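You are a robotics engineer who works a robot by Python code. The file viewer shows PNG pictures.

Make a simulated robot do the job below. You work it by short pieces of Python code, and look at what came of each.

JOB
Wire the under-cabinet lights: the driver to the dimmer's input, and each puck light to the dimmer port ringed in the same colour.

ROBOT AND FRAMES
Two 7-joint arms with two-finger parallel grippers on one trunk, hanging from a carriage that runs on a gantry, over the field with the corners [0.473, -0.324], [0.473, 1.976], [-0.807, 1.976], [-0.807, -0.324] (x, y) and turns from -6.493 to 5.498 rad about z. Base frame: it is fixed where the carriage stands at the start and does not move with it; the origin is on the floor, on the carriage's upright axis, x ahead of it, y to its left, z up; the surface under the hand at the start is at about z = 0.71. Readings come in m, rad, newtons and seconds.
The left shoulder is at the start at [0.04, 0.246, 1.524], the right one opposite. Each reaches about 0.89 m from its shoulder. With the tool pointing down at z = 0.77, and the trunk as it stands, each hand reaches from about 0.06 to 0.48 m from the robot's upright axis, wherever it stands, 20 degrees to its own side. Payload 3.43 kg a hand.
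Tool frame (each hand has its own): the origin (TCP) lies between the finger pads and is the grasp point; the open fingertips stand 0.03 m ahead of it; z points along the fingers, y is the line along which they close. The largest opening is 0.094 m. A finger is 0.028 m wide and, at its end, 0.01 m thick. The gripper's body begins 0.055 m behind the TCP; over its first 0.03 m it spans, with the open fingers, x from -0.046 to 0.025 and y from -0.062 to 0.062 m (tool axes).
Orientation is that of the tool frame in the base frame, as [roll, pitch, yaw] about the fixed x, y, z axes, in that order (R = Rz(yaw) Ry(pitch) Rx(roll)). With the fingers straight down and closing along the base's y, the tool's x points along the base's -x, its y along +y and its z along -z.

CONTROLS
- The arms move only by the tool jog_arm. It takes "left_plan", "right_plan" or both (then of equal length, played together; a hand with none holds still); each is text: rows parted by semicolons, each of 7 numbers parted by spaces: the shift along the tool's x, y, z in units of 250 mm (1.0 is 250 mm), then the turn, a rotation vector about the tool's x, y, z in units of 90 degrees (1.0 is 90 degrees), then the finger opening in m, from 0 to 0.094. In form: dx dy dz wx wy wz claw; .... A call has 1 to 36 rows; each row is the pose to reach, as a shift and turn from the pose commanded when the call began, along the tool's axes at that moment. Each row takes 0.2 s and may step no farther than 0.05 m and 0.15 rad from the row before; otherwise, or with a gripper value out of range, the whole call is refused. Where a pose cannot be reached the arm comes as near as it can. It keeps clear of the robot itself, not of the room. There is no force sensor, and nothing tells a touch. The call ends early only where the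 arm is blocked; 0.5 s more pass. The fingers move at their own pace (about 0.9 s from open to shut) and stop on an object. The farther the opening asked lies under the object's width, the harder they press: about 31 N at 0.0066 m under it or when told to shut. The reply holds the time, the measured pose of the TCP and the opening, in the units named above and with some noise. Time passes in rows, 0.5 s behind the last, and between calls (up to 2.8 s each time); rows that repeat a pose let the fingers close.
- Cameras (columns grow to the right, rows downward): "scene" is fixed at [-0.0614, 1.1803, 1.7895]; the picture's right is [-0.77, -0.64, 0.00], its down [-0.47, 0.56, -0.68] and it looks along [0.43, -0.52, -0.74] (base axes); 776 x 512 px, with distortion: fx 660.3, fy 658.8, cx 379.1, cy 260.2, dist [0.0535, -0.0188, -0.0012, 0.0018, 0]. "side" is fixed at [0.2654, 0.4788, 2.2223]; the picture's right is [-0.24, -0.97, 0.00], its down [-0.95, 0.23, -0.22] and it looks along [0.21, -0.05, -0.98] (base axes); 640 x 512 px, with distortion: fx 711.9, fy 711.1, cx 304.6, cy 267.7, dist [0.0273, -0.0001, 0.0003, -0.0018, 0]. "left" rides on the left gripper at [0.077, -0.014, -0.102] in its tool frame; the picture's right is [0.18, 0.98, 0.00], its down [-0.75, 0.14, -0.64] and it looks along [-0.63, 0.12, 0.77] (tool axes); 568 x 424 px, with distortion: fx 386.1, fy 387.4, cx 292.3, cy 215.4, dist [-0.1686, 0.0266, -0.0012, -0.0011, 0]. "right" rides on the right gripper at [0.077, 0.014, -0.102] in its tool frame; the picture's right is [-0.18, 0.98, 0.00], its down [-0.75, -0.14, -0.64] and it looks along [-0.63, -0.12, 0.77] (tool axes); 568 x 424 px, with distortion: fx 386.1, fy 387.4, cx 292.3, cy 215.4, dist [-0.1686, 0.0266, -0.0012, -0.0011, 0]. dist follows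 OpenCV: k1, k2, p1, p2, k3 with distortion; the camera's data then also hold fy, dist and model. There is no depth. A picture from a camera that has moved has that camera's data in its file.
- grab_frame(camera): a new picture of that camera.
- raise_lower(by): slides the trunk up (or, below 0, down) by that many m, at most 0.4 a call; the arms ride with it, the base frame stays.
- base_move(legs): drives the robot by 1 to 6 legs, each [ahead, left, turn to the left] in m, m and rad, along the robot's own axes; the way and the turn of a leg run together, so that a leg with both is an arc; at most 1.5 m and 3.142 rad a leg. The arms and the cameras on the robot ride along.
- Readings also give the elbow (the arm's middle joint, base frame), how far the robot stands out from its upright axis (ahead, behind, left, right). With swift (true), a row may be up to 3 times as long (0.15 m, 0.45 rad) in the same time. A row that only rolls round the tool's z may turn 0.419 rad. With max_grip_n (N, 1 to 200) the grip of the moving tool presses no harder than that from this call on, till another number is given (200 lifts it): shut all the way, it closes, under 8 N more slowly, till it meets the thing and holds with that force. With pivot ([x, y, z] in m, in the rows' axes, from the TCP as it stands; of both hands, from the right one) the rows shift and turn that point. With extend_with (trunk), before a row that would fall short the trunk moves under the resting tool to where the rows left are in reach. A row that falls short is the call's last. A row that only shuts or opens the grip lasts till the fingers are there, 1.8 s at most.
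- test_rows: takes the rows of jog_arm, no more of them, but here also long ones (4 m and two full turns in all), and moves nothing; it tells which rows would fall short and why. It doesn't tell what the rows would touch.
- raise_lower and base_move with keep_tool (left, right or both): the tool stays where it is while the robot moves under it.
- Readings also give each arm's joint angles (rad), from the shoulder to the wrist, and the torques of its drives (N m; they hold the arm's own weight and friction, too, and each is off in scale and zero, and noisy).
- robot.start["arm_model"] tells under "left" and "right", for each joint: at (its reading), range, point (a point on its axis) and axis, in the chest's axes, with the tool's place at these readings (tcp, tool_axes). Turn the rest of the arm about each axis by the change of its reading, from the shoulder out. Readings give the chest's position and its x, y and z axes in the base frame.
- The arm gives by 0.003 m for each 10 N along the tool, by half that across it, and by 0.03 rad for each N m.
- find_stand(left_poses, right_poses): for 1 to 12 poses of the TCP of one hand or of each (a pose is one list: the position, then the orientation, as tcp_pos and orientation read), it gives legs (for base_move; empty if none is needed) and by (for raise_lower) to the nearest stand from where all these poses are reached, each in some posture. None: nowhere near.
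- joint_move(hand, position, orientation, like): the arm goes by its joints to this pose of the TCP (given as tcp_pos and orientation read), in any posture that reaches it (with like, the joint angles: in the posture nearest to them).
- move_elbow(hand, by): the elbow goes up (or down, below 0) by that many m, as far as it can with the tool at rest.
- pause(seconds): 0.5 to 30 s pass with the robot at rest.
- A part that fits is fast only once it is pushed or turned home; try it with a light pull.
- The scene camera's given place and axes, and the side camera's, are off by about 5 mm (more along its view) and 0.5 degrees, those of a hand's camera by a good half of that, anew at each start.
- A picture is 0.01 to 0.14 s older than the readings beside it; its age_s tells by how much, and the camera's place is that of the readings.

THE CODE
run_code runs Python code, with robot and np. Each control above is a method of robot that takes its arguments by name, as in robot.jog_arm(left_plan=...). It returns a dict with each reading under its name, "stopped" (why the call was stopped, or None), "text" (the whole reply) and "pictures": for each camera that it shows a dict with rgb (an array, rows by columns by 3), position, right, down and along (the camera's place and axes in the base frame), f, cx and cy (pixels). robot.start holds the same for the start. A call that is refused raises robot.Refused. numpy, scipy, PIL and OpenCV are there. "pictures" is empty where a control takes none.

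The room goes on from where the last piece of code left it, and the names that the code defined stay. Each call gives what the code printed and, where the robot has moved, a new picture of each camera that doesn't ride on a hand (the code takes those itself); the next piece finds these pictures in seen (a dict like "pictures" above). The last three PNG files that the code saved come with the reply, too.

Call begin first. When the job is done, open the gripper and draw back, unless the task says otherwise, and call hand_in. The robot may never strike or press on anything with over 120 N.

Request:
begin()

```text
The code runs in /workdir/runs/start0.
clock: 0.0
left_tcp_pos: [0.3188, 0.3911, 1.0165]
left_orientation: [3.141, 0.0, 3.141]
left_opening: 0.0938
left_joint angles: [-0.152, -0.176, 0.609, 1.932, -0.391, -1.717, -0.241]
left_joint torques: [6.43, 2.17, -1.74, 7.97, 0.05, -0.1, -0.14]
left_elbow: [0.0153, 0.2039, 1.1847]
right_tcp_pos: [0.39, 0.0394, 1.075]
right_orientation: [3.14, -0.001, -3.141]
right_opening: 0.0939
right_joint angles: [0.157, -0.112, -0.698, 1.651, 0.063, -1.845, 0.644]
right_joint torques: [11.14, -8.52, 1.02, 9.67, -0.06, 0.12, 0.0]
right_elbow: [0.1156, -0.1899, 1.1969]
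trunk travel left (down, up): [-0.677, 0.104]
robot x, y, heading: [-0.0011, 0.0008, 0.001]
stands out: [0.444, 0.094, 0.453, 0.31]
chest position: [-0.0005, 0.0004, 1.5239]
chest axes: [[1.0, 0.0, 0.0], [0.0, 1.0, 0.0], [0.0, 0.0, 1.0]]
at 0 s; pictures: scene, side
```

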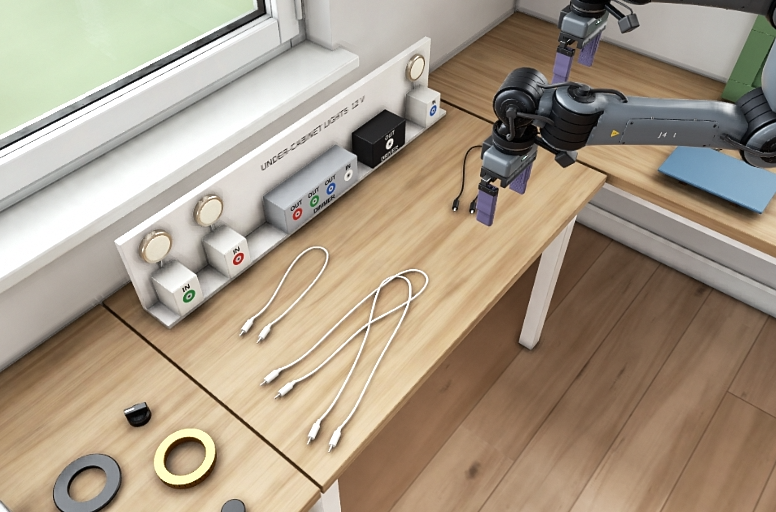

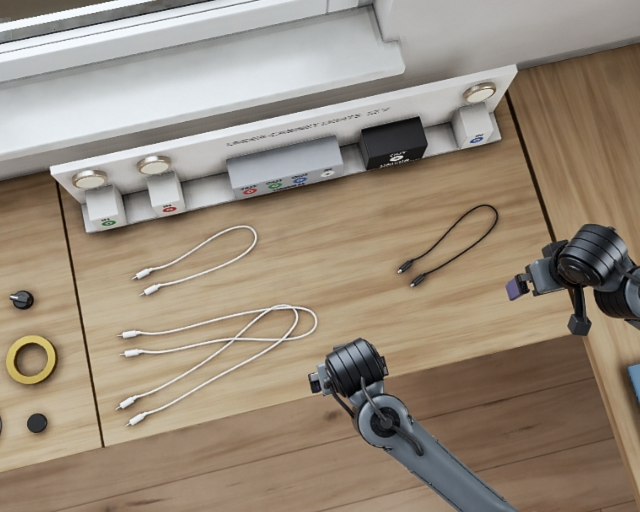

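```python
import cv2, json
from PIL import Image
print(robot.start.keys())
for k,v in robot.start.items():
    if k not in('pictures','text'): print(k, v)
for c,p in robot.start['pictures'].items():
    print(c,{k:v for k,v in p.items() if k!='rgb'})
def save(p,name,scale=1,crop=None):
    im=p['rgb'] if isinstance(p,dict) else p
    if crop is not None:
        x0,y0,x1,y1=crop; im=im[y0:y1,x0:x1]
    if scale!=1: im=cv2.resize(im,None,fx=scale,fy=scale,interpolation=cv2.INTER_CUBIC)
    Image.fromarray(im).save(name)
S0=robot.start['pictures']
save(S0['scene'],'a.png',3,(100,20,500,360))
save(S0['side'],'b.png',3,(40,50,540,440))
r=robot.grab_frame(camera='left')
print(r.keys()); print({k:v for k,v in r['pictures']['left'].items() if k!='rgb'})
save(r['pictures']['left'],'c.png',2)
```

```text
dict_keys(['stopped', 'text', 'clock', 'left_tcp_pos', 'left_orientation', 'left_opening', 'left_joint angles', 'left_joint torques', 'left_elbow', 'right_tcp_pos', 'right_orientation', 'right_opening', 'right_joint angles', 'right_joint torques', 'right_elbow', 'trunk travel left (down, up)', 'robot x, y, heading', 'stands out', 'chest position', 'chest axes', 'pictures', 'arm_model'])
stopped None
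clock 0.0
left_tcp_pos [0.3188, 0.3911, 1.0165]
left_orientation [3.141, 0.0, 3.141]
left_opening 0.0938
left_joint angles [-0.152, -0.176, 0.609, 1.932, -0.391, -1.717, -0.241]
left_joint torques [6.43, 2.17, -1.74, 7.97, 0.05, -0.1, -0.14]
left_elbow [0.0153, 0.2039, 1.1847]
right_tcp_pos [0.39, 0.0394, 1.075]
right_orientation [3.14, -0.001, -3.141]
right_opening 0.0939
right_joint angles [0.157, -0.112, -0.698, 1.651, 0.063, -1.845, 0.644]
right_joint torques [11.14, -8.52, 1.02, 9.67, -0.06, 0.12, 0.0]
right_elbow [0.1156, -0.1899, 1.1969]
trunk travel left (down, up) [-0.677, 0.104]
robot x, y, heading [-0.0011, 0.0008, 0.001]
stands out [0.444, 0.094, 0.453, 0.31]
chest position [-0.0005, 0.0004, 1.5239]
chest axes [[1.0, 0.0, 0.0], [0.0, 1.0, 0.0], [0.0, 0.0, 1.0]]
arm_model {'left': {'at': [-0.15149, -0.1761, 0.60877, 1.93173, -0.3906, -1.71758, -0.24138], 'range': [[-1.15192, 2.96706], [-0.40143, 2.56563], [-2.56563, 2.56563], [0.03491, 2.51327], [-1.46608, 1.46608], [-2.00713, 2.00713], [-3.00197, 3.00197]], 'point': [[0.04, 0.1732, 0.0], [0.04, 0.2462, 0.0], [0.0249, 0.2284, -0.0989], [0.0145, 0.2044, -0.3367], [0.2446, 0.3721, -0.3293], [0.3196, 0.3906, -0.3179], [0.3197, 0.3906, -0.3729]], 'axis': [[0.0, -1.0, 0.0], [0.9885, 0.0, -0.151], [0.1486, 0.1752, 0.9733], [0.5869, -0.8077, 0.0557], [-0.1421, -0.035, 0.9892], [0.2392, -0.971, 0.0], [-0.0001, 0.0, 1.0]], 'slides': [False, False, False, False, False, False, False], 'tcp': [0.3197, 0.3906, -0.5079], 'tool_axes': [[-1.0, -0.0001, -0.0001], [-0.0001, 1.0, 0.0], [0.0001, 0.0, -1.0]]}, 'right': {'at': [0.15795, -0.111, -0.69726, 1.65161, 0.06353, -1.84411, 0.64333], 'range': [[-1.15192, 2.96706], [-0.40143, 2.56563], [-2.56563, 2.56563], [0.03491, 2.51327], [-1.46608, 1.46608], [-2.00713, 2.00713], [-3.00197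, 3.00197]], 'point': [[0.04, -0.1732, 0.0], [0.04, -0.2462, 0.0], [0.0559, -0.2349, -0.0997], [0.1163, -0.1887, -0.3265], [0.3299, -0.0061, -0.2804], [0.3901, 0.0391, -0.2593], [0.3901, 0.0391, -0.3143]], 'axis': [[0.0, -1.0, 0.0], [-0.9876, 0.0, -0.1573], [0.1563, 0.1109, -0.9815], [0.6475, -0.7618, 0.0171], [0.216, 0.162, -0.9629], [0.5999, -0.8001, -0.0001], [0.0, 0.0001, -1.0]], 'slides': [False, False, False, False, False, False, False], 'tcp': [0.3901, 0.0391, -0.4493], 'tool_axes': [[-1.0, 0.0, 0.0], [0.0, 1.0, 0.0001], [0.0, 0.0001, -1.0]]}}
scene {'position': array([-0.0614,  1.1803,  1.7895]), 'right': array([-0.7679, -0.6406,  0.    ]), 'down': array([-0.4709,  0.5644, -0.678 ]), 'along': array([ 0.4343, -0.5206, -0.7351]), 'f': 660.3, 'cx': 379.1, 'cy': 260.2, 'fy': 658.8, 'dist': array([ 0.0535, -0.0188, -0.0012,  0.0018,  0.    ]), 'model': 'radial', 'age_s': 0.021}
right {'position': array([0.3125, 0.0533, 1.1748]), 'right': array([0.1841, 0.9829, 0.0016]), 'down': array([ 0.7532, -0.1421,  0.6422]), 'along': array([ 0.6315, -0.117 , -0.7665]), 'f': 386.1, 'cx': 292.3, 'cy': 215.4, 'fy': 387.4, 'dist': array([-0.1686,  0.0266, -0.0012, -0.0011,  0.    ]), 'model': 'radial', 'age_s': 0.016}
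left {'position': array([0.2434, 0.3753, 1.1178]), 'right': array([-1.855e-01,  9.827e-01, -3.000e-04]), 'down': array([0.7526, 0.1422, 0.6429]), 'along': array([ 0.6318,  0.119 , -0.766 ]), 'f': 386.1, 'cx': 292.3, 'cy': 215.4, 'fy': 387.4, 'dist': array([-0.1686,  0.0266, -0.0012, -0.0011,  0.    ]), 'model': 'radial', 'age_s': 0.04}
side {'position': array([0.2654, 0.4788, 2.2223]), 'right': array([-0.2362, -0.9717,  0.    ]), 'down': array([-0.9487,  0.2306, -0.2162]), 'along': array([ 0.21  , -0.0511, -0.9764]), 'f': 711.9, 'cx': 304.6, 'cy': 267.7, 'fy': 711.1, 'dist': array([ 0.0273, -0.0001,  0.0003, -0.0018,  0.    ]), 'model': 'radial', 'age_s': 0.026}
dict_keys(['stopped', 'text', 'taken', 'pictures'])
{'position': array([0.2434, 0.3753, 1.1178]), 'right': array([-1.855e-01,  9.827e-01, -3.000e-04]), 'down': array([0.7526, 0.1422, 0.6429]), 'along': array([ 0.6318,  0.119 , -0.766 ]), 'f': 386.1, 'cx': 292.3, 'cy': 215.4, 'fy': 387.4, 'dist': array([-0.1686,  0.0266, -0.0012, -0.0011,  0.    ]), 'model': 'radial', 'age_s': 0.04}
at 0 s; pictures: a.png, b.png, c.png
```

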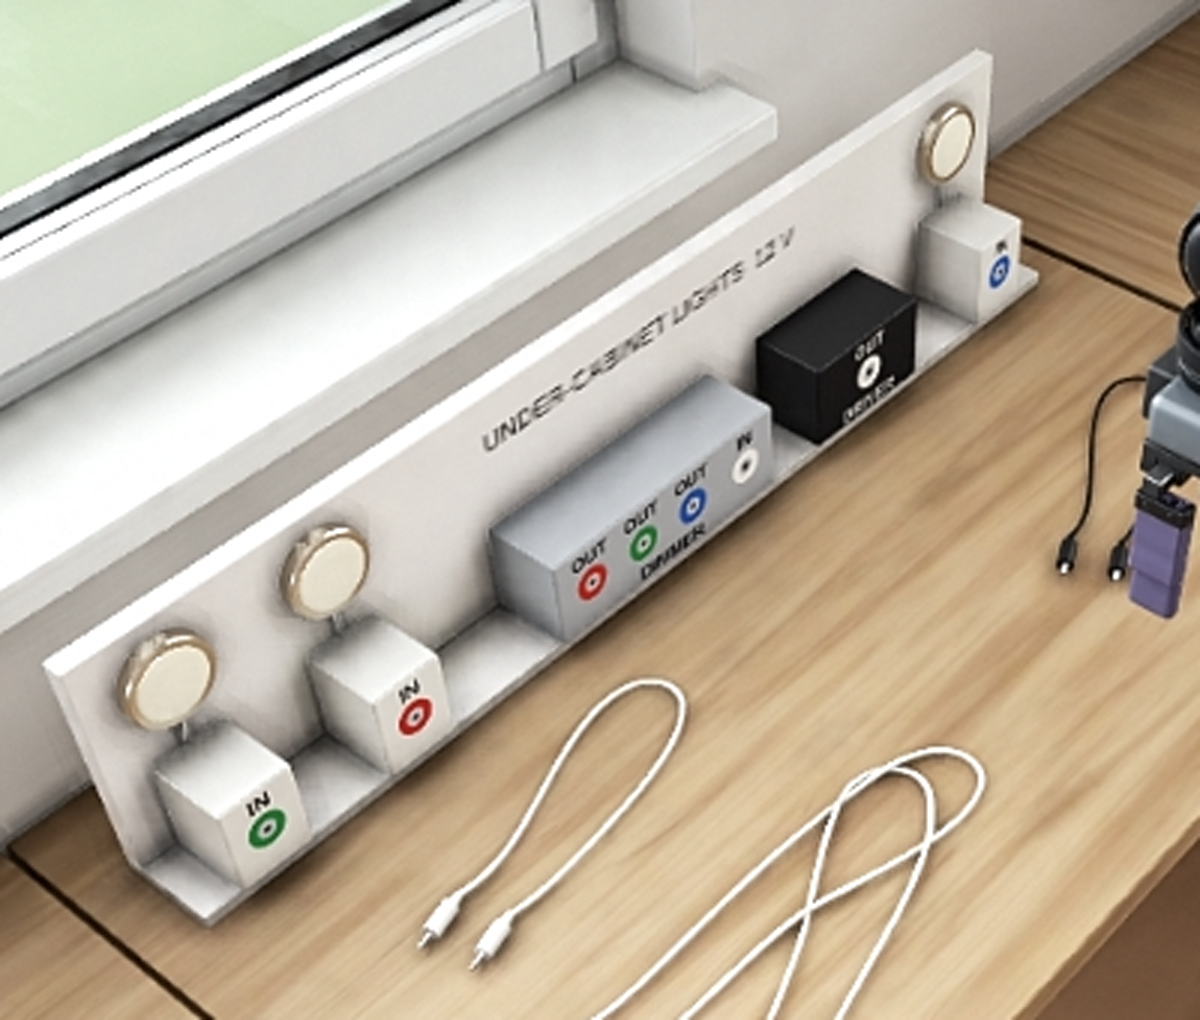

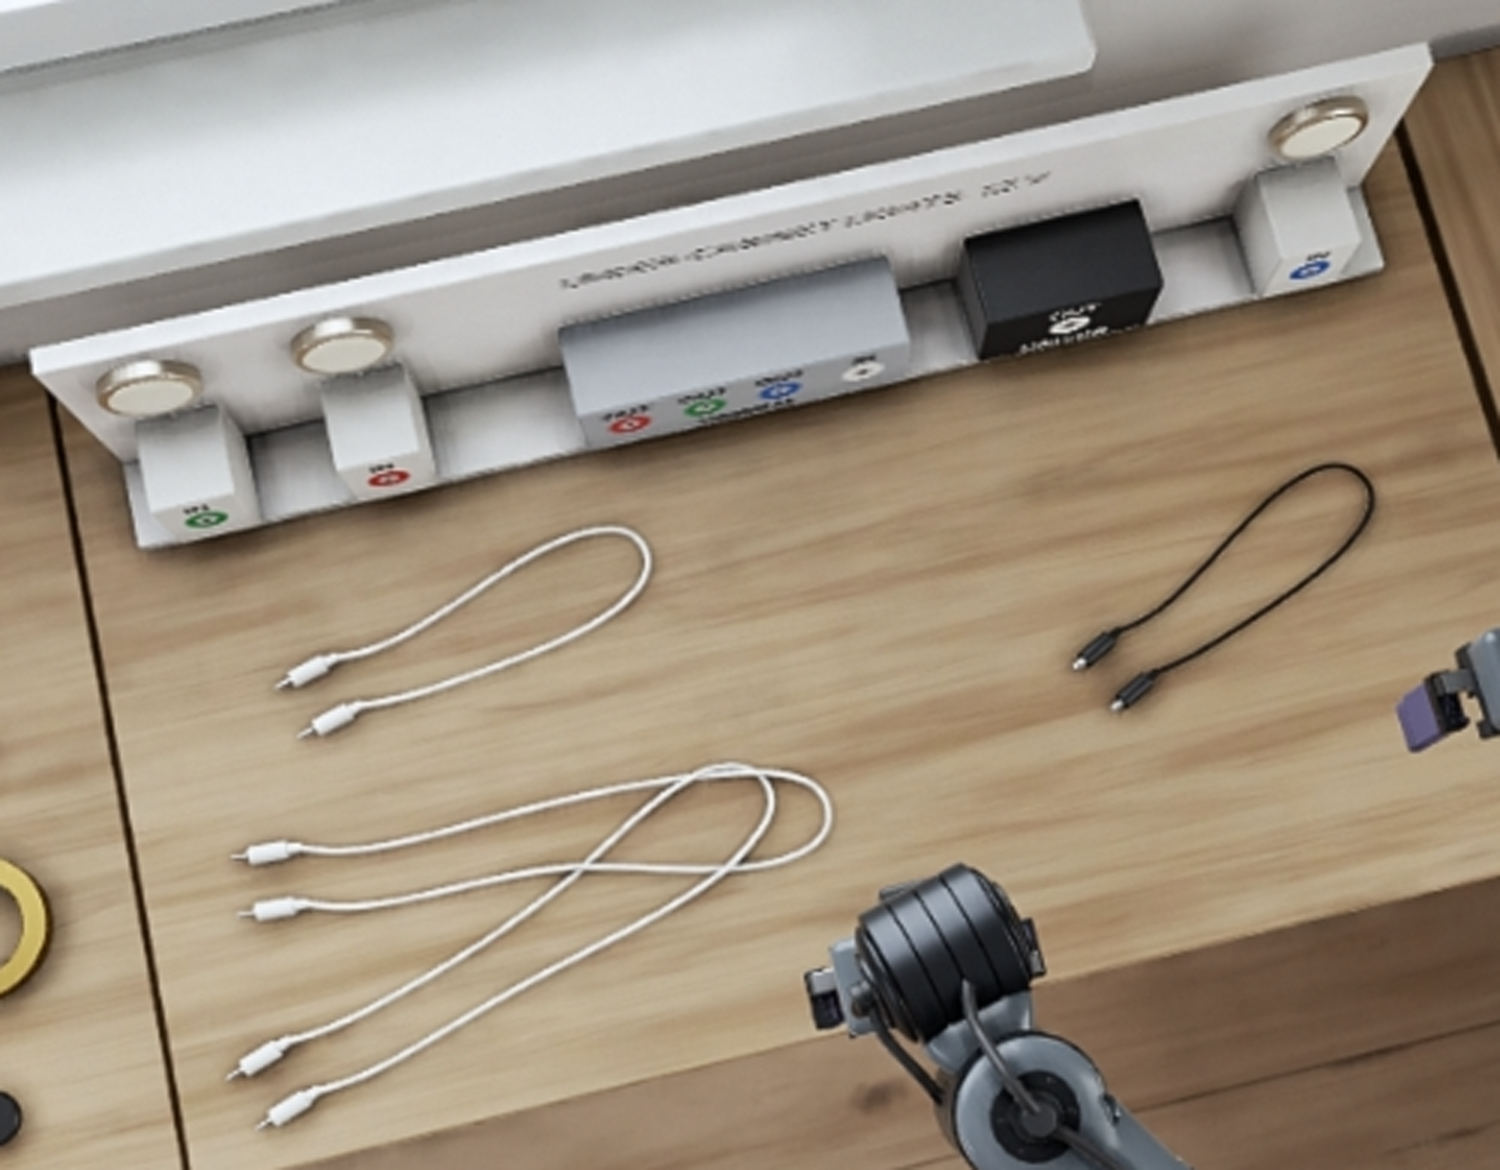

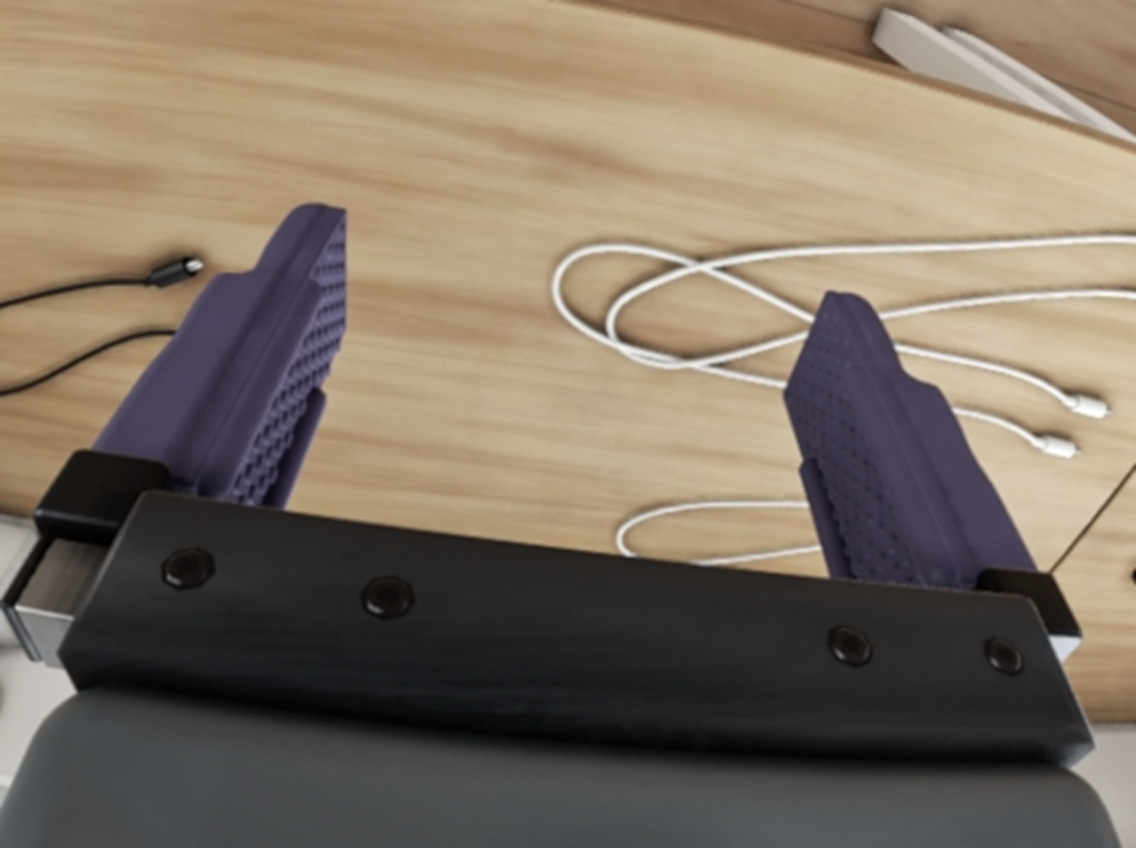

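```python
from scipy.spatial.transform import Rotation as Rot
np.set_printoptions(precision=4,suppress=True,linewidth=160)
def K(p): return np.array([[p['f'],0,p['cx']],[0,p['fy'],p['cy']],[0,0,1.]])
def Rc(p):
    M=np.array([p['right'],p['down'],p['along']],float).T
    u,s,vt=np.linalg.svd(M); return u@vt
def ray(p,uv):
    n=cv2.undistortPointsIter(np.array([[uv]],float),K(p),np.array(p['dist'],float),None,None,(3,100,1e-9))[0,0]
    d=Rc(p)@np.array([n[0],n[1],1]); return np.array(p['position'],float),d/np.linalg.norm(d)
def proj(p,X):
    X=np.atleast_2d(np.array(X,float)); Xc=(X-p['position'])@Rc(p)
    return cv2.projectPoints(Xc,np.zeros(3),np.zeros(3),K(p),np.array(p['dist'],float))[0][:,0,:]
def onz(p,uv,z):
    o,d=ray(p,uv); return o+d*(z-o[2])/d[2]
def tri(obs):
    A=np.zeros((3,3));b=np.zeros(3);rs=[ray(p,uv) for p,uv in obs]
    for o,d in rs:
        M=np.eye(3)-np.outer(d,d);A+=M;b+=M@o
    X=np.linalg.solve(A,b)
    return X,np.array([np.linalg.norm(np.cross(X-o,d)) for o,d in rs])
def ua(x,y): return (100+(x+.5)/3-.5,20+(y+.5)/3-.5)
def ub(x,y): return (40+(x+.5)/3-.5,50+(y+.5)/3-.5)
pts={'pg':((266,828),(206,519)),'pr':((414,716),(388,478)),'dr':((592,582),(629,424)),'dg':((643,543),(705,406)),'db':((692,506),(781,389)),'di':((744,466),(861,371)),'drv':((869,371),(1069,324)),'pb':((999,271),(1308,270)),
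'topL':((46,663),(32,350)),'topR':((990,55),(1432,58)),'baseL':((207,920),(139,548)),'baseR':((1038,277),(1383,265)),
'dimTL':((555,570),(577,418)),'dimTR':((771,406),(905,336)),
's1tip':((421,944),(278,686)),'s2tip':((473,967),(300,735)),'k1':((1064,571),(1077,666)),'k2':((1116,577),(1116,707))}
for k,(a,b) in pts.items():
    print(k,*tri([(S0['scene'],ua(*a)),(S0['side'],ub(*b))]))
save(S0['right'],'c.png',2)
save(S0['scene'],'a.png',5,(220,230,450,470))
```

```text
pg [0.7667 0.7799 0.7776] [0.0014 0.0014]
pr [0.7656 0.6505 0.7801] [0.0011 0.0011]
dr [0.7633 0.4773 0.7842] [0.0011 0.0011]
dg [0.7637 0.4222 0.7843] [0.001 0.001]
db [0.7639 0.3672 0.784 ] [0.0006 0.0006]
di [0.7623 0.3091 0.7873] [0.0008 0.0008]
drv [0.7602 0.1575 0.7913] [0.0007 0.0007]
pb [ 0.758  -0.017   0.7961] [0.0002 0.0002]
topL [0.8543 0.8377 0.921 ] [0.0008 0.0008]
topR [ 0.831  -0.0875  0.9398] [0.0001 0.0001]
baseL [0.7708 0.8387 0.7339] [0.0026 0.0026]
baseR [ 0.7644 -0.088   0.7494] [0.0006 0.0006]
dimTL [0.763  0.5109 0.8205] [0.0015 0.0015]
dimTR [0.7642 0.2768 0.8264] [0.0031 0.0031]
s1tip [0.6479 0.7614 0.733 ] [0.0023 0.0023]
s2tip [0.6088 0.7526 0.7329] [0.003 0.003]
k1 [0.5257 0.2085 0.7448] [0.0022 0.0022]
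k2 [0.4904 0.1898 0.7462] [0.0022 0.0022]
at 0 s; pictures: c.png, a.png
```

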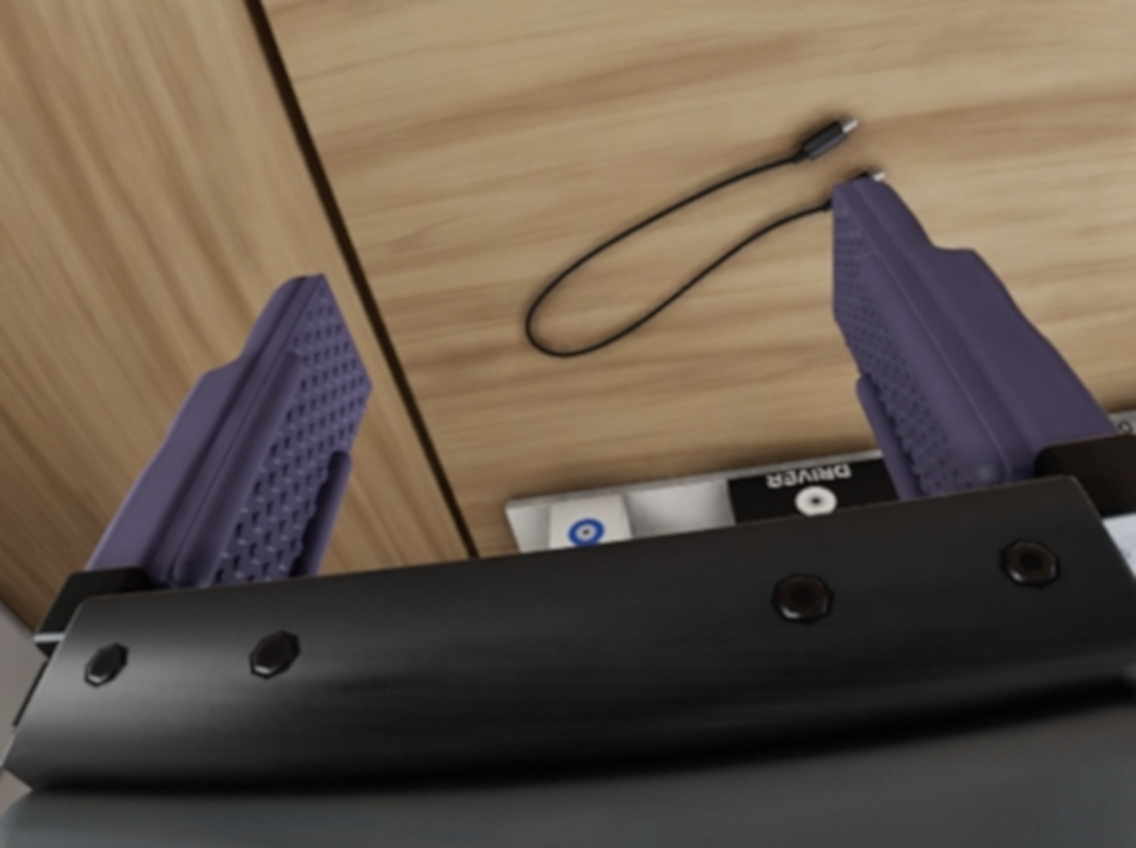

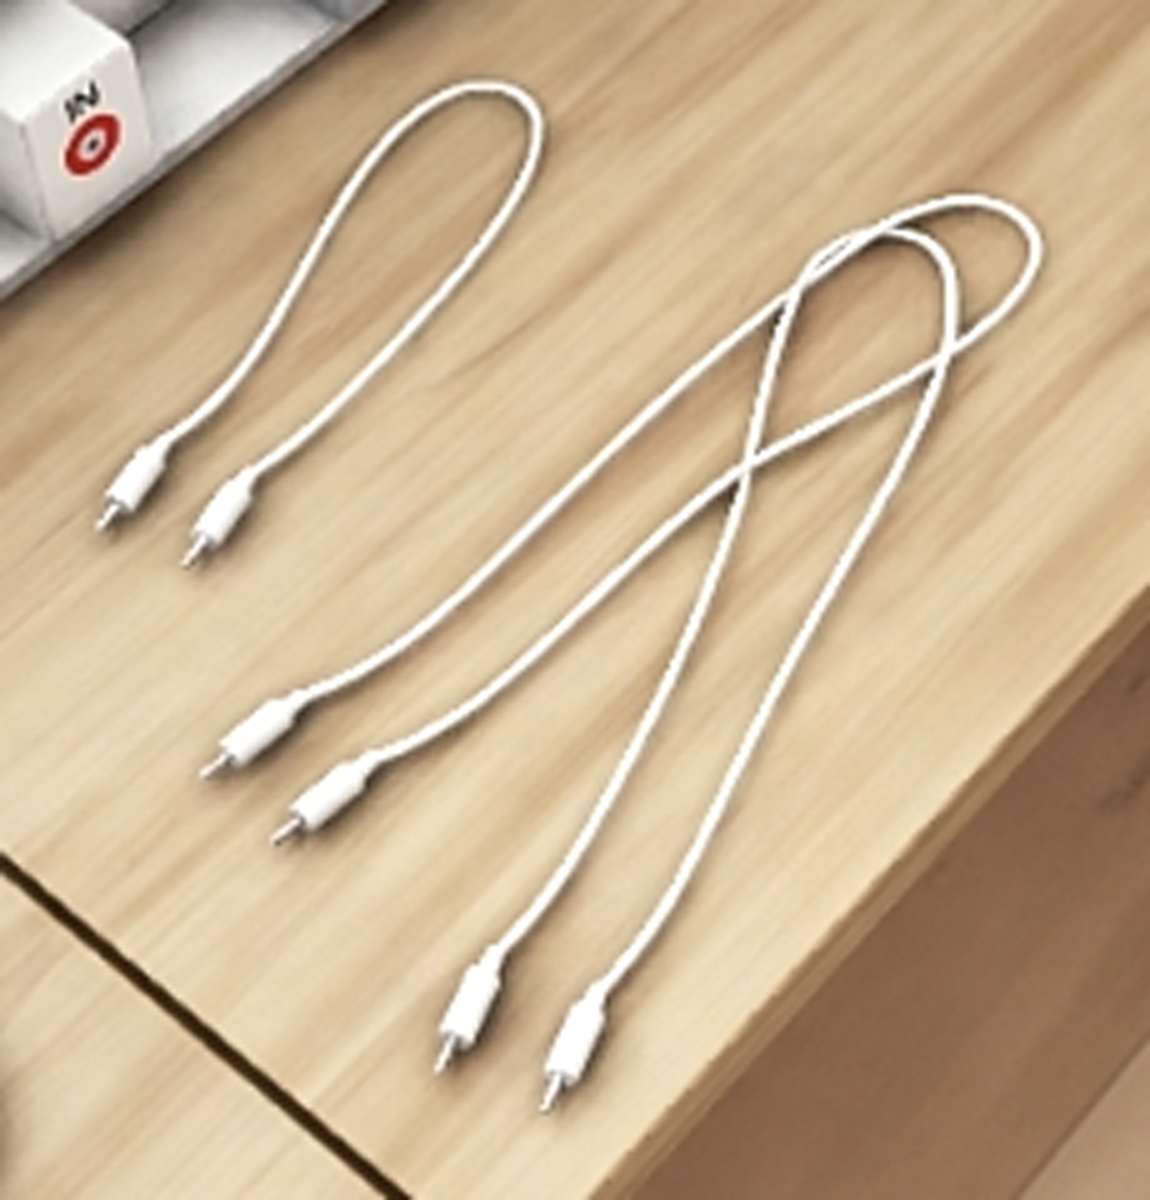

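```python
ST={k:v for k,v in robot.start.items()}
def upd(r):
    for k,v in r.items():
        if k not in('pictures',): ST[k]=v
    if r.get('stopped'): print('STOPPED:',r['stopped'])
    return r
def pose(h,r=None):
    r=r or ST
    return np.array(r[h+'_tcp_pos'],float),Rot.from_euler('xyz',r[h+'_orientation']).as_matrix()
L=[]
for i in range(6):
    r=upd(robot.pause(seconds=0.5)); L.append(r['left_tcp_pos']+r['left_orientation']+r['left_joint torques']+r['left_joint angles'])
print(np.array(L))
print(r['text'])
for i in range(4):
    g=robot.grab_frame(camera='left');p=g['pictures']['left'];print(p['position'],p['along'],p['right'])
print(g['text'],g['taken'])
```

```text
[[ 0.3189  0.3911  1.0165  3.141   0.      3.141   6.31    2.21   -1.72    8.      0.03   -0.1    -0.16   -0.152  -0.176   0.609   1.932  -0.391  -1.717
  -0.241 ]
 [ 0.3188  0.3911  1.0165  3.141   0.      3.141   6.34    2.22   -1.69    7.97    0.06   -0.08   -0.13   -0.152  -0.176   0.609   1.932  -0.391  -1.717
  -0.241 ]
 [ 0.3188  0.3911  1.0165  3.141   0.      3.141   6.47    2.18   -1.72    7.94    0.07   -0.08   -0.13   -0.152  -0.176   0.609   1.932  -0.391  -1.717
  -0.241 ]
 [ 0.3188  0.3911  1.0165  3.141   0.      3.141   6.41    2.21   -1.74    7.92    0.05   -0.09   -0.14   -0.152  -0.176   0.609   1.932  -0.391  -1.717
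  -0.241 ]
 [ 0.3188  0.3911  1.0165  3.141   0.      3.141   6.4     2.19   -1.75    8.      0.04   -0.09   -0.13   -0.152  -0.176   0.609   1.932  -0.391  -1.717
  -0.241 ]
 [ 0.3188  0.3911  1.0165  3.141   0.      3.141   6.5     2.13   -1.67    7.98    0.05   -0.09   -0.13   -0.152  -0.176   0.609   1.932  -0.391  -1.717
  -0.241 ]]
clock: 3.1
left_tcp_pos: [0.3188, 0.3911, 1.0165]
left_orientation: [3.141, 0.0, 3.141]
left_opening: 0.0938
left_joint angles: [-0.152, -0.176, 0.609, 1.932, -0.391, -1.717, -0.241]
left_joint torques: [6.5, 2.13, -1.67, 7.98, 0.05, -0.09, -0.13]
left_elbow: [0.0153, 0.2039, 1.1847]
right_tcp_pos: [0.39, 0.0394, 1.075]
right_orientation: [3.14, -0.001, -3.141]
right_opening: 0.0939
right_joint angles: [0.157, -0.112, -0.698, 1.651, 0.063, -1.845, 0.644]
right_joint torques: [11.3, -8.34, 0.92, 9.55, -0.06, 0.13, -0.01]
right_elbow: [0.1156, -0.1899, 1.1969]
trunk travel left (down, up): [-0.677, 0.104]
robot x, y, heading: [-0.0011, 0.0008, 0.001]
stands out: [0.444, 0.094, 0.453, 0.31]
chest position: [-0.0005, 0.0004, 1.5239]
chest axes: [[1.0, 0.0, 0.0], [0.0, 1.0, 0.0], [0.0, 0.0, 1.0]]
[0.2434 0.3753 1.1178] [ 0.6318  0.1191 -0.7659] [-0.1855  0.9827 -0.0003]
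[0.2434 0.3753 1.1178] [ 0.6318  0.1191 -0.7659] [-0.1855  0.9827 -0.0003]
[0.2434 0.3753 1.1178] [ 0.6318  0.1191 -0.7659] [-0.1855  0.9827 -0.0003]
[0.2434 0.3753 1.1178] [ 0.6318  0.1191 -0.7659] [-0.1855  0.9827 -0.0003]
taken
at 3 s; pictures: scene, side
```

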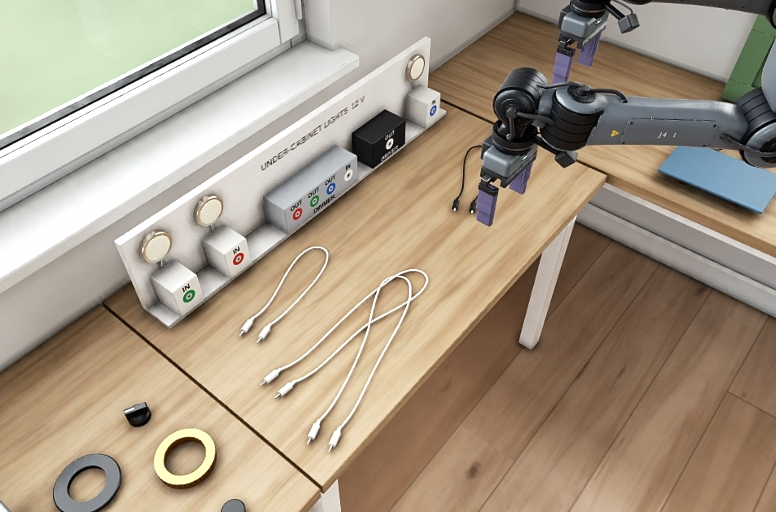

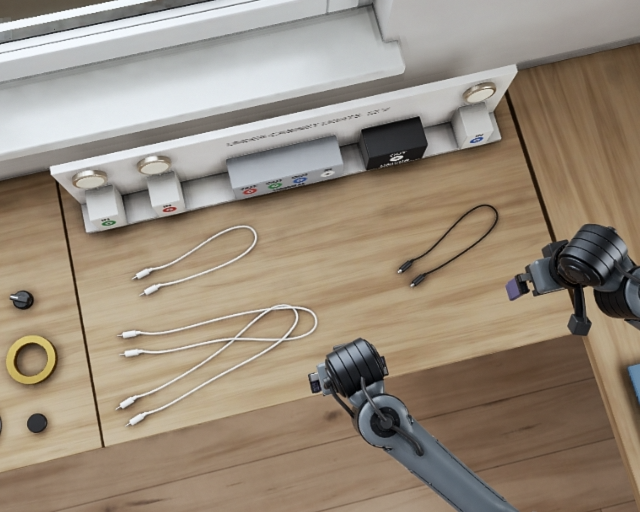

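```python
from scipy.spatial.transform import Slerp
def RD(yaw=0,tilt=0,roll=0):
    return Rot.from_euler('z',yaw,degrees=True).as_matrix()@Rot.from_euler('y',-tilt,degrees=True).as_matrix()@Rot.from_euler('x',roll,degrees=True).as_matrix()@np.diag([-1.,1,-1])
GRIP={'left':0.094,'right':0.094}
def mkrows(p0,R0,path,g):
    rows=[]
    for i,(p,R) in enumerate(path):
        d=R0.T@(p-p0)/0.25; w=Rot.from_matrix(R0.T@R).as_rotvec()/(np.pi/2)
        rows.append(' '.join('%.6f'%x for x in list(d)+list(w))+' %.4f'%(g[i] if hasattr(g,'__len__') else g))
    return '; '.join(rows)
def interp(p0,R0,p1,R1,step=0.03,astep=0.12,n=None):
    w=Rot.from_matrix(R0.T@R1).as_rotvec()
    if n is None: n=max(1,int(np.ceil(max(np.linalg.norm(p1-p0)/step,np.linalg.norm(w)/astep))))
    return [(p0+(p1-p0)*k/n,R0@Rot.from_rotvec(w*k/n).as_matrix()) for k in range(1,n+1)]
def go(h,p=None,R=None,step=0.03,astep=0.12,g=None,hold=1,verbose=True,**kw):
    p0,R0=pose(h)
    p=p0 if p is None else np.array(p,float); R=R0 if R is None else R
    if g is not None: GRIP[h]=g
    path=interp(p0,R0,p,R,step,astep); path+= [path[-1]]*hold
    while path:
        seg,path=path[:36],path[36:]
        p0,R0=pose(h)
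        r=upd(robot.jog_arm(**{h+'_plan':mkrows(p0,R0,seg,GRIP[h])},**kw))
        if r['stopped']: break
    p1,R1=pose(h)
    if verbose: print(h,'at',p1,'err mm',np.round((p1-p)*1e3,1),'deg %.2f'%np.degrees(Rot.from_matrix(R.T@R1).magnitude()),'open',ST[h+'_opening'],'q',ST[h+'_joint angles'])
    return r
def test(h,p,R):
    p0,R0=pose(h)
    r=robot.test_rows(**{h+'_plan':mkrows(p0,R0,interp(p0,R0,np.array(p,float),R,n=8),GRIP[h])})
    print(r['text'])
SH=[]
def shot(h,tag=''):
    p=robot.grab_frame(camera=h)['pictures'][h]; p=dict(p); p['hand']=h; p['tag']=tag
    if h in('left','right'): p['tcp']=pose(h)
    SH.append(p); p['id']=len(SH)-1
    return p
def base_to(x,y,th=0,**kw):
    bx,by,bh=ST['robot x, y, heading']; c,s=np.cos(bh),np.sin(bh); dx,dy=x-bx,y-by
    r=upd(robot.base_move(legs=[[c*dx+s*dy,-s*dx+c*dy,th-bh]],**kw)); print('base',ST['robot x, y, heading'],pose('left')[0],pose('right')[0]); return r
base_to(0.2,0.15)
r=upd(robot.raise_lower(by=-0.05)); print(r['text'])
test('left',[0.66,0.5,0.87],RD(0,35))
test('right',[0.66,0.15,0.87],RD(0,35))
```

```text
base [0.197, 0.1484, -0.003] [0.5181 0.5369 1.0159] [0.5882 0.1851 1.0747]
clock: 6.3
left_tcp_pos: [0.5176, 0.5377, 0.9657]
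left_orientation: [3.141, 0.0, 3.14]
left_opening: 0.0938
left_joint angles: [-0.15, -0.176, 0.609, 1.932, -0.393, -1.719, -0.241]
left_joint torques: [5.98, 2.56, -1.95, 7.73, 0.09, 0.0, -0.1]
left_elbow: [0.2154, 0.3535, 1.1345]
right_tcp_pos: [0.5882, 0.1855, 1.0257]
right_orientation: [3.14, -0.001, 3.14]
right_opening: 0.0939
right_joint angles: [0.159, -0.112, -0.696, 1.651, 0.061, -1.845, 0.646]
right_joint torques: [10.86, -8.74, 0.7, 9.28, -0.05, 0.22, 0.06]
right_elbow: [0.3145, -0.0414, 1.1482]
trunk travel left (down, up): [-0.627, 0.154]
robot x, y, heading: [0.1974, 0.1488, -0.003]
stands out: [0.444, 0.094, 0.453, 0.309]
chest position: [0.1981, 0.1475, 1.4742]
chest axes: [[1.0, -0.0016, 0.0], [0.0016, 1.0, 0.0001], [0.0, -0.0001, 1.0]]
every row is in reach
every row is in reach
at 6 s; pictures: scene, side
```

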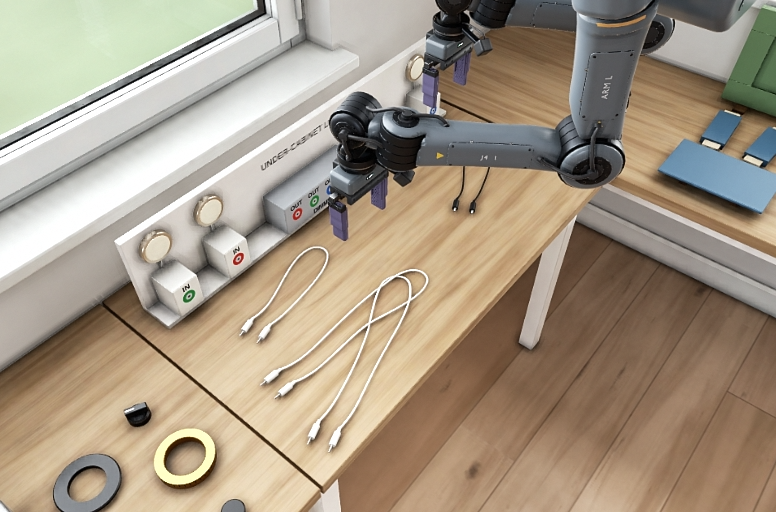

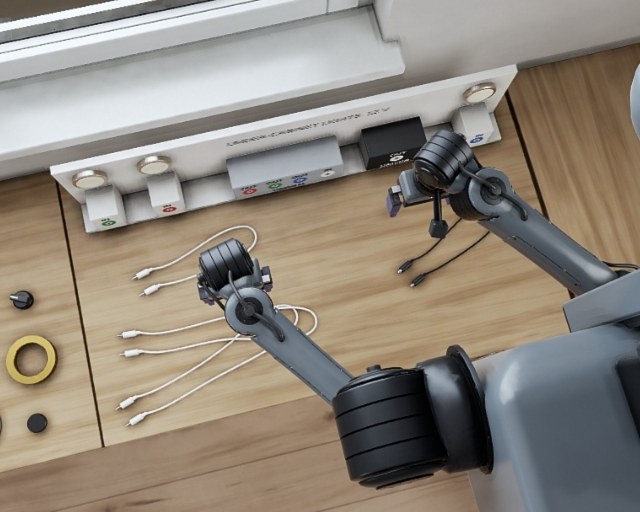

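```python
def saveu(p,name,scale=2,crop=None):
    im=p['rgb']
    if crop is not None:
        x0,y0,x1,y1=crop; im=im[y0:y1,x0:x1]
    im=cv2.resize(im,None,fx=scale,fy=scale,interpolation=cv2.INTER_CUBIC)
    Image.fromarray(im[::-1,::-1].copy()).save(name)
go('left',[0.66,0.47,0.84],RD(0,35))
go('right',[0.66,0.12,0.84],RD(0,35))
a=shot('left');b=shot('right')
save(a,'a.png',2);save(b,'b.png',2)
```

```text
left at [0.6619 0.468  0.8399] err mm [ 1.9 -2.  -0.1] deg 0.36 open 0.0938 q [-0.101, -0.093, 0.353, 1.388, -0.208, -0.681, -0.199]
right at [0.6589 0.1202 0.8393] err mm [-1.1  0.2 -0.7] deg 0.06 open 0.0939 q [0.278, 0.162, -1.147, 1.176, 0.365, -0.857, 0.857]
at 10 s; pictures: scene, side, a.png, b.png
```

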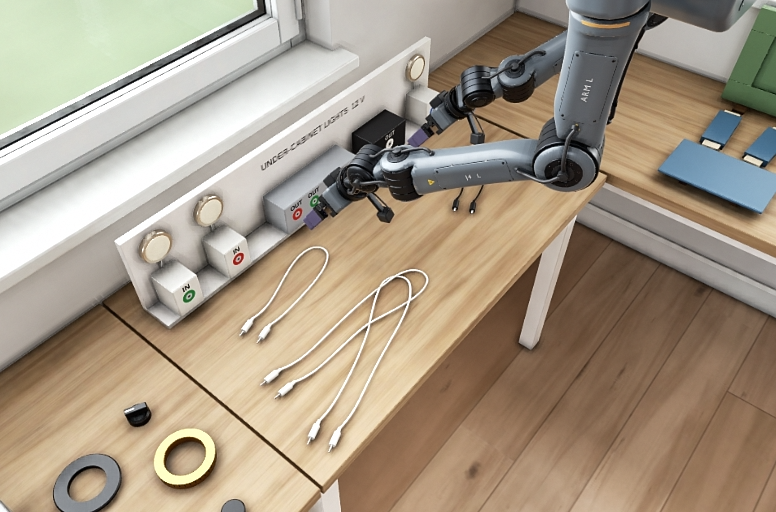

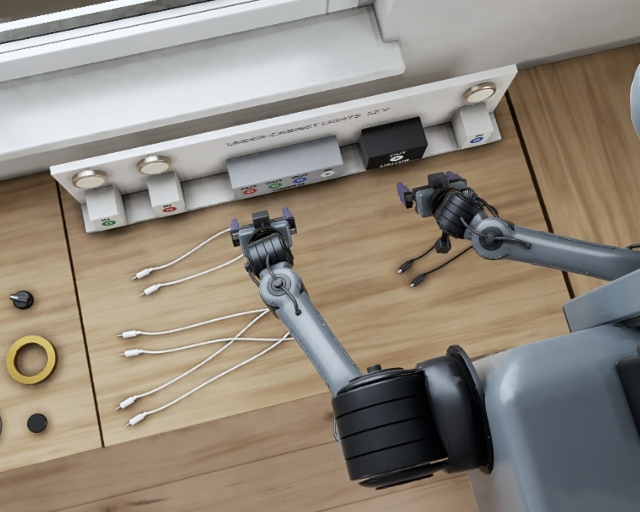

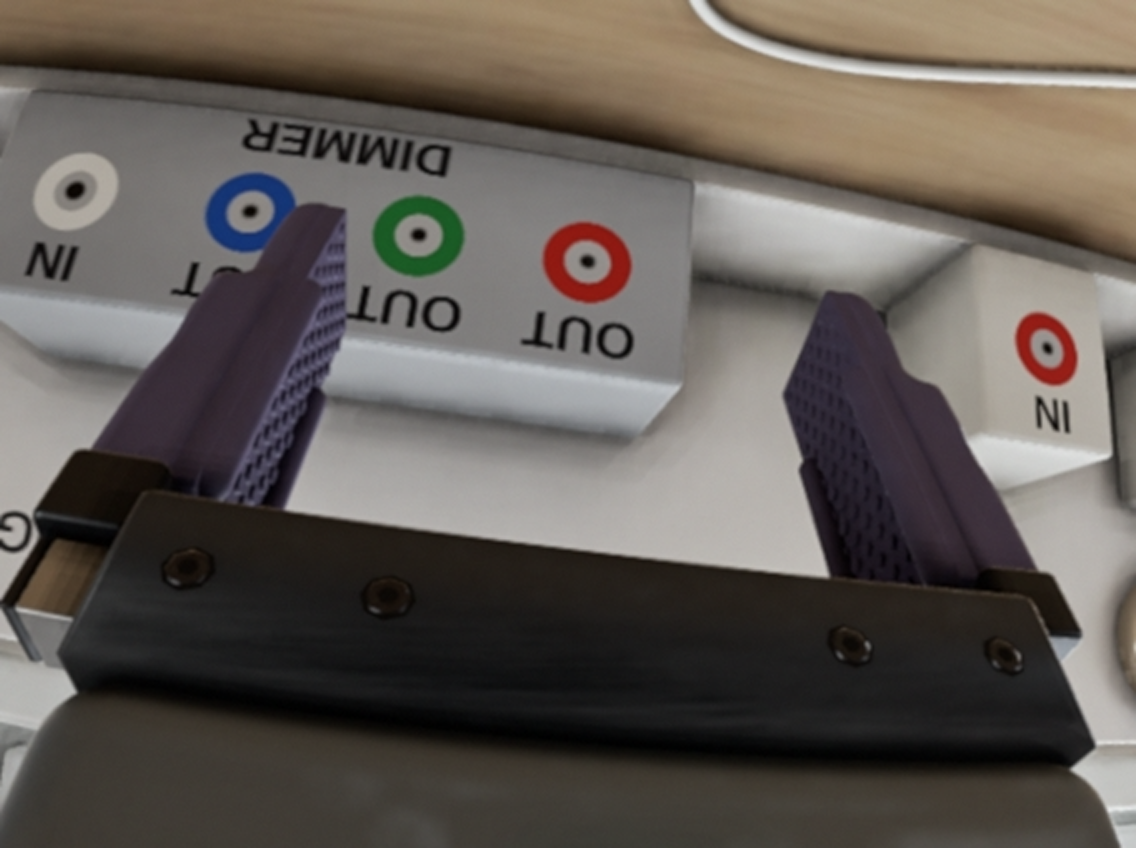

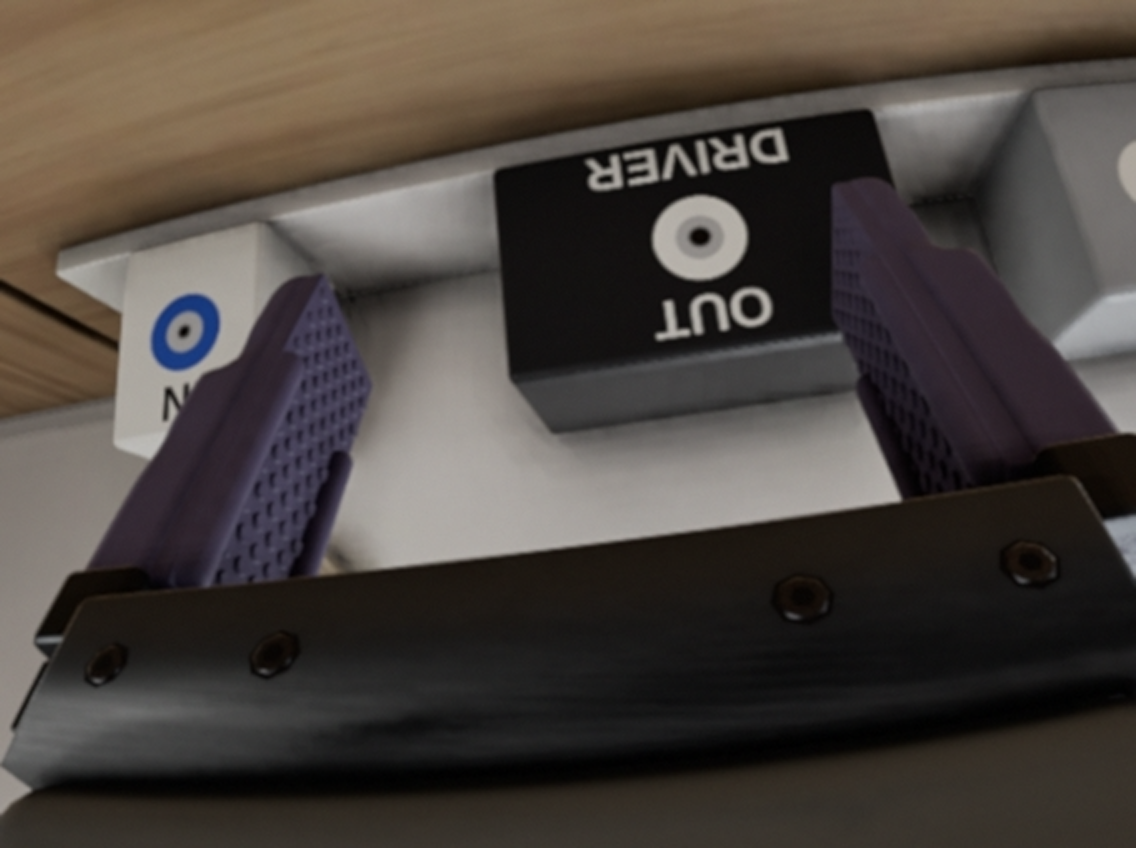

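```python
go('right',[0.6,0.0,0.88],RD(0,25))
Lv=[([0.66,0.40,0.82],RD(0,25)),([0.64,0.46,0.86],RD(-30,20)),([0.62,0.36,0.86],RD(15,35,15)),([0.60,0.5,0.92],RD(0,20,-15)),
    ([0.66,0.58,0.81],RD(-35,35)),([0.56,0.55,0.85],RD(0,40)),([0.65,0.66,0.84],RD(10,25)),([0.66,0.45,0.80],RD(20,5)),([0.66,0.45,0.80],RD(-25,0))]
for p,R in Lv:
    go('left',p,R); shot('left','cal')
def sheet(ps,name,cols=3,scale=1):
    ims=[p['rgb'] if isinstance(p,dict) else p for p in ps]
    while len(ims)%cols: ims.append(np.zeros_like(ims[0]))
    save(np.vstack([np.hstack(ims[i:i+cols]) for i in range(0,len(ims),cols)]),name,scale)
sheet(SH[-9:],'a.png')
```

```text
right at [0.6012 0.0028 0.8808] err mm [1.2 2.8 0.8] deg 0.45 open 0.0939 q [0.024, 0.473, -0.81, 1.667, 0.012, -1.044, 0.895]
left at [0.6594 0.4017 0.8218] err mm [-0.6  1.7  1.8] deg 0.50 open 0.0938 q [-0.063, -0.133, 0.169, 1.332, 0.058, -0.812, -0.25]
left at [0.6378 0.4593 0.8579] err mm [-2.2 -0.7 -2.1] deg 0.38 open 0.0938 q [-0.021, -0.045, 0.447, 1.41, -0.602, -1.1, -0.396]
left at [0.6205 0.3599 0.8584] err mm [ 0.5 -0.1 -1.6] deg 0.28 open 0.0938 q [-0.143, -0.175, -0.264, 1.391, 0.885, -0.579, -0.234]
left at [0.6019 0.5019 0.9199] err mm [ 1.9  1.9 -0.1] deg 0.43 open 0.0938 q [-0.143, 0.372, 0.278, 1.576, -1.166, -0.778, 0.925]
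left at [0.6597 0.5781 0.8099] err mm [-0.3 -1.9 -0.1] deg 0.60 open 0.0938 q [0.192, 0.517, -0.014, 0.717, -0.827, -0.161, -0.096]
left at [0.5595 0.55   0.8517] err mm [-0.5  0.   1.7] deg 0.54 open 0.0938 q [-0.429, 0.223, 0.269, 1.557, -0.368, -0.424, 0.246]
left at [0.6505 0.6615 0.8414] err mm [0.5 1.5 1.4] deg 0.43 open 0.0938 q [0.007, 0.386, 0.298, 1.103, -0.515, -0.682, 0.374]
left at [0.6595 0.4478 0.7992] err mm [-0.5 -2.2 -0.8] deg 0.15 open 0.0938 q [0.147, 0.127, -0.009, 1.061, -0.218, -1.115, 0.546]
left at [0.6608 0.4512 0.8006] err mm [0.8 1.2 0.6] deg 0.35 open 0.0938 q [0.264, 0.232, -0.113, 0.918, -0.583, -1.093, 0.15]
at 29 s; pictures: scene, side, a.png
```

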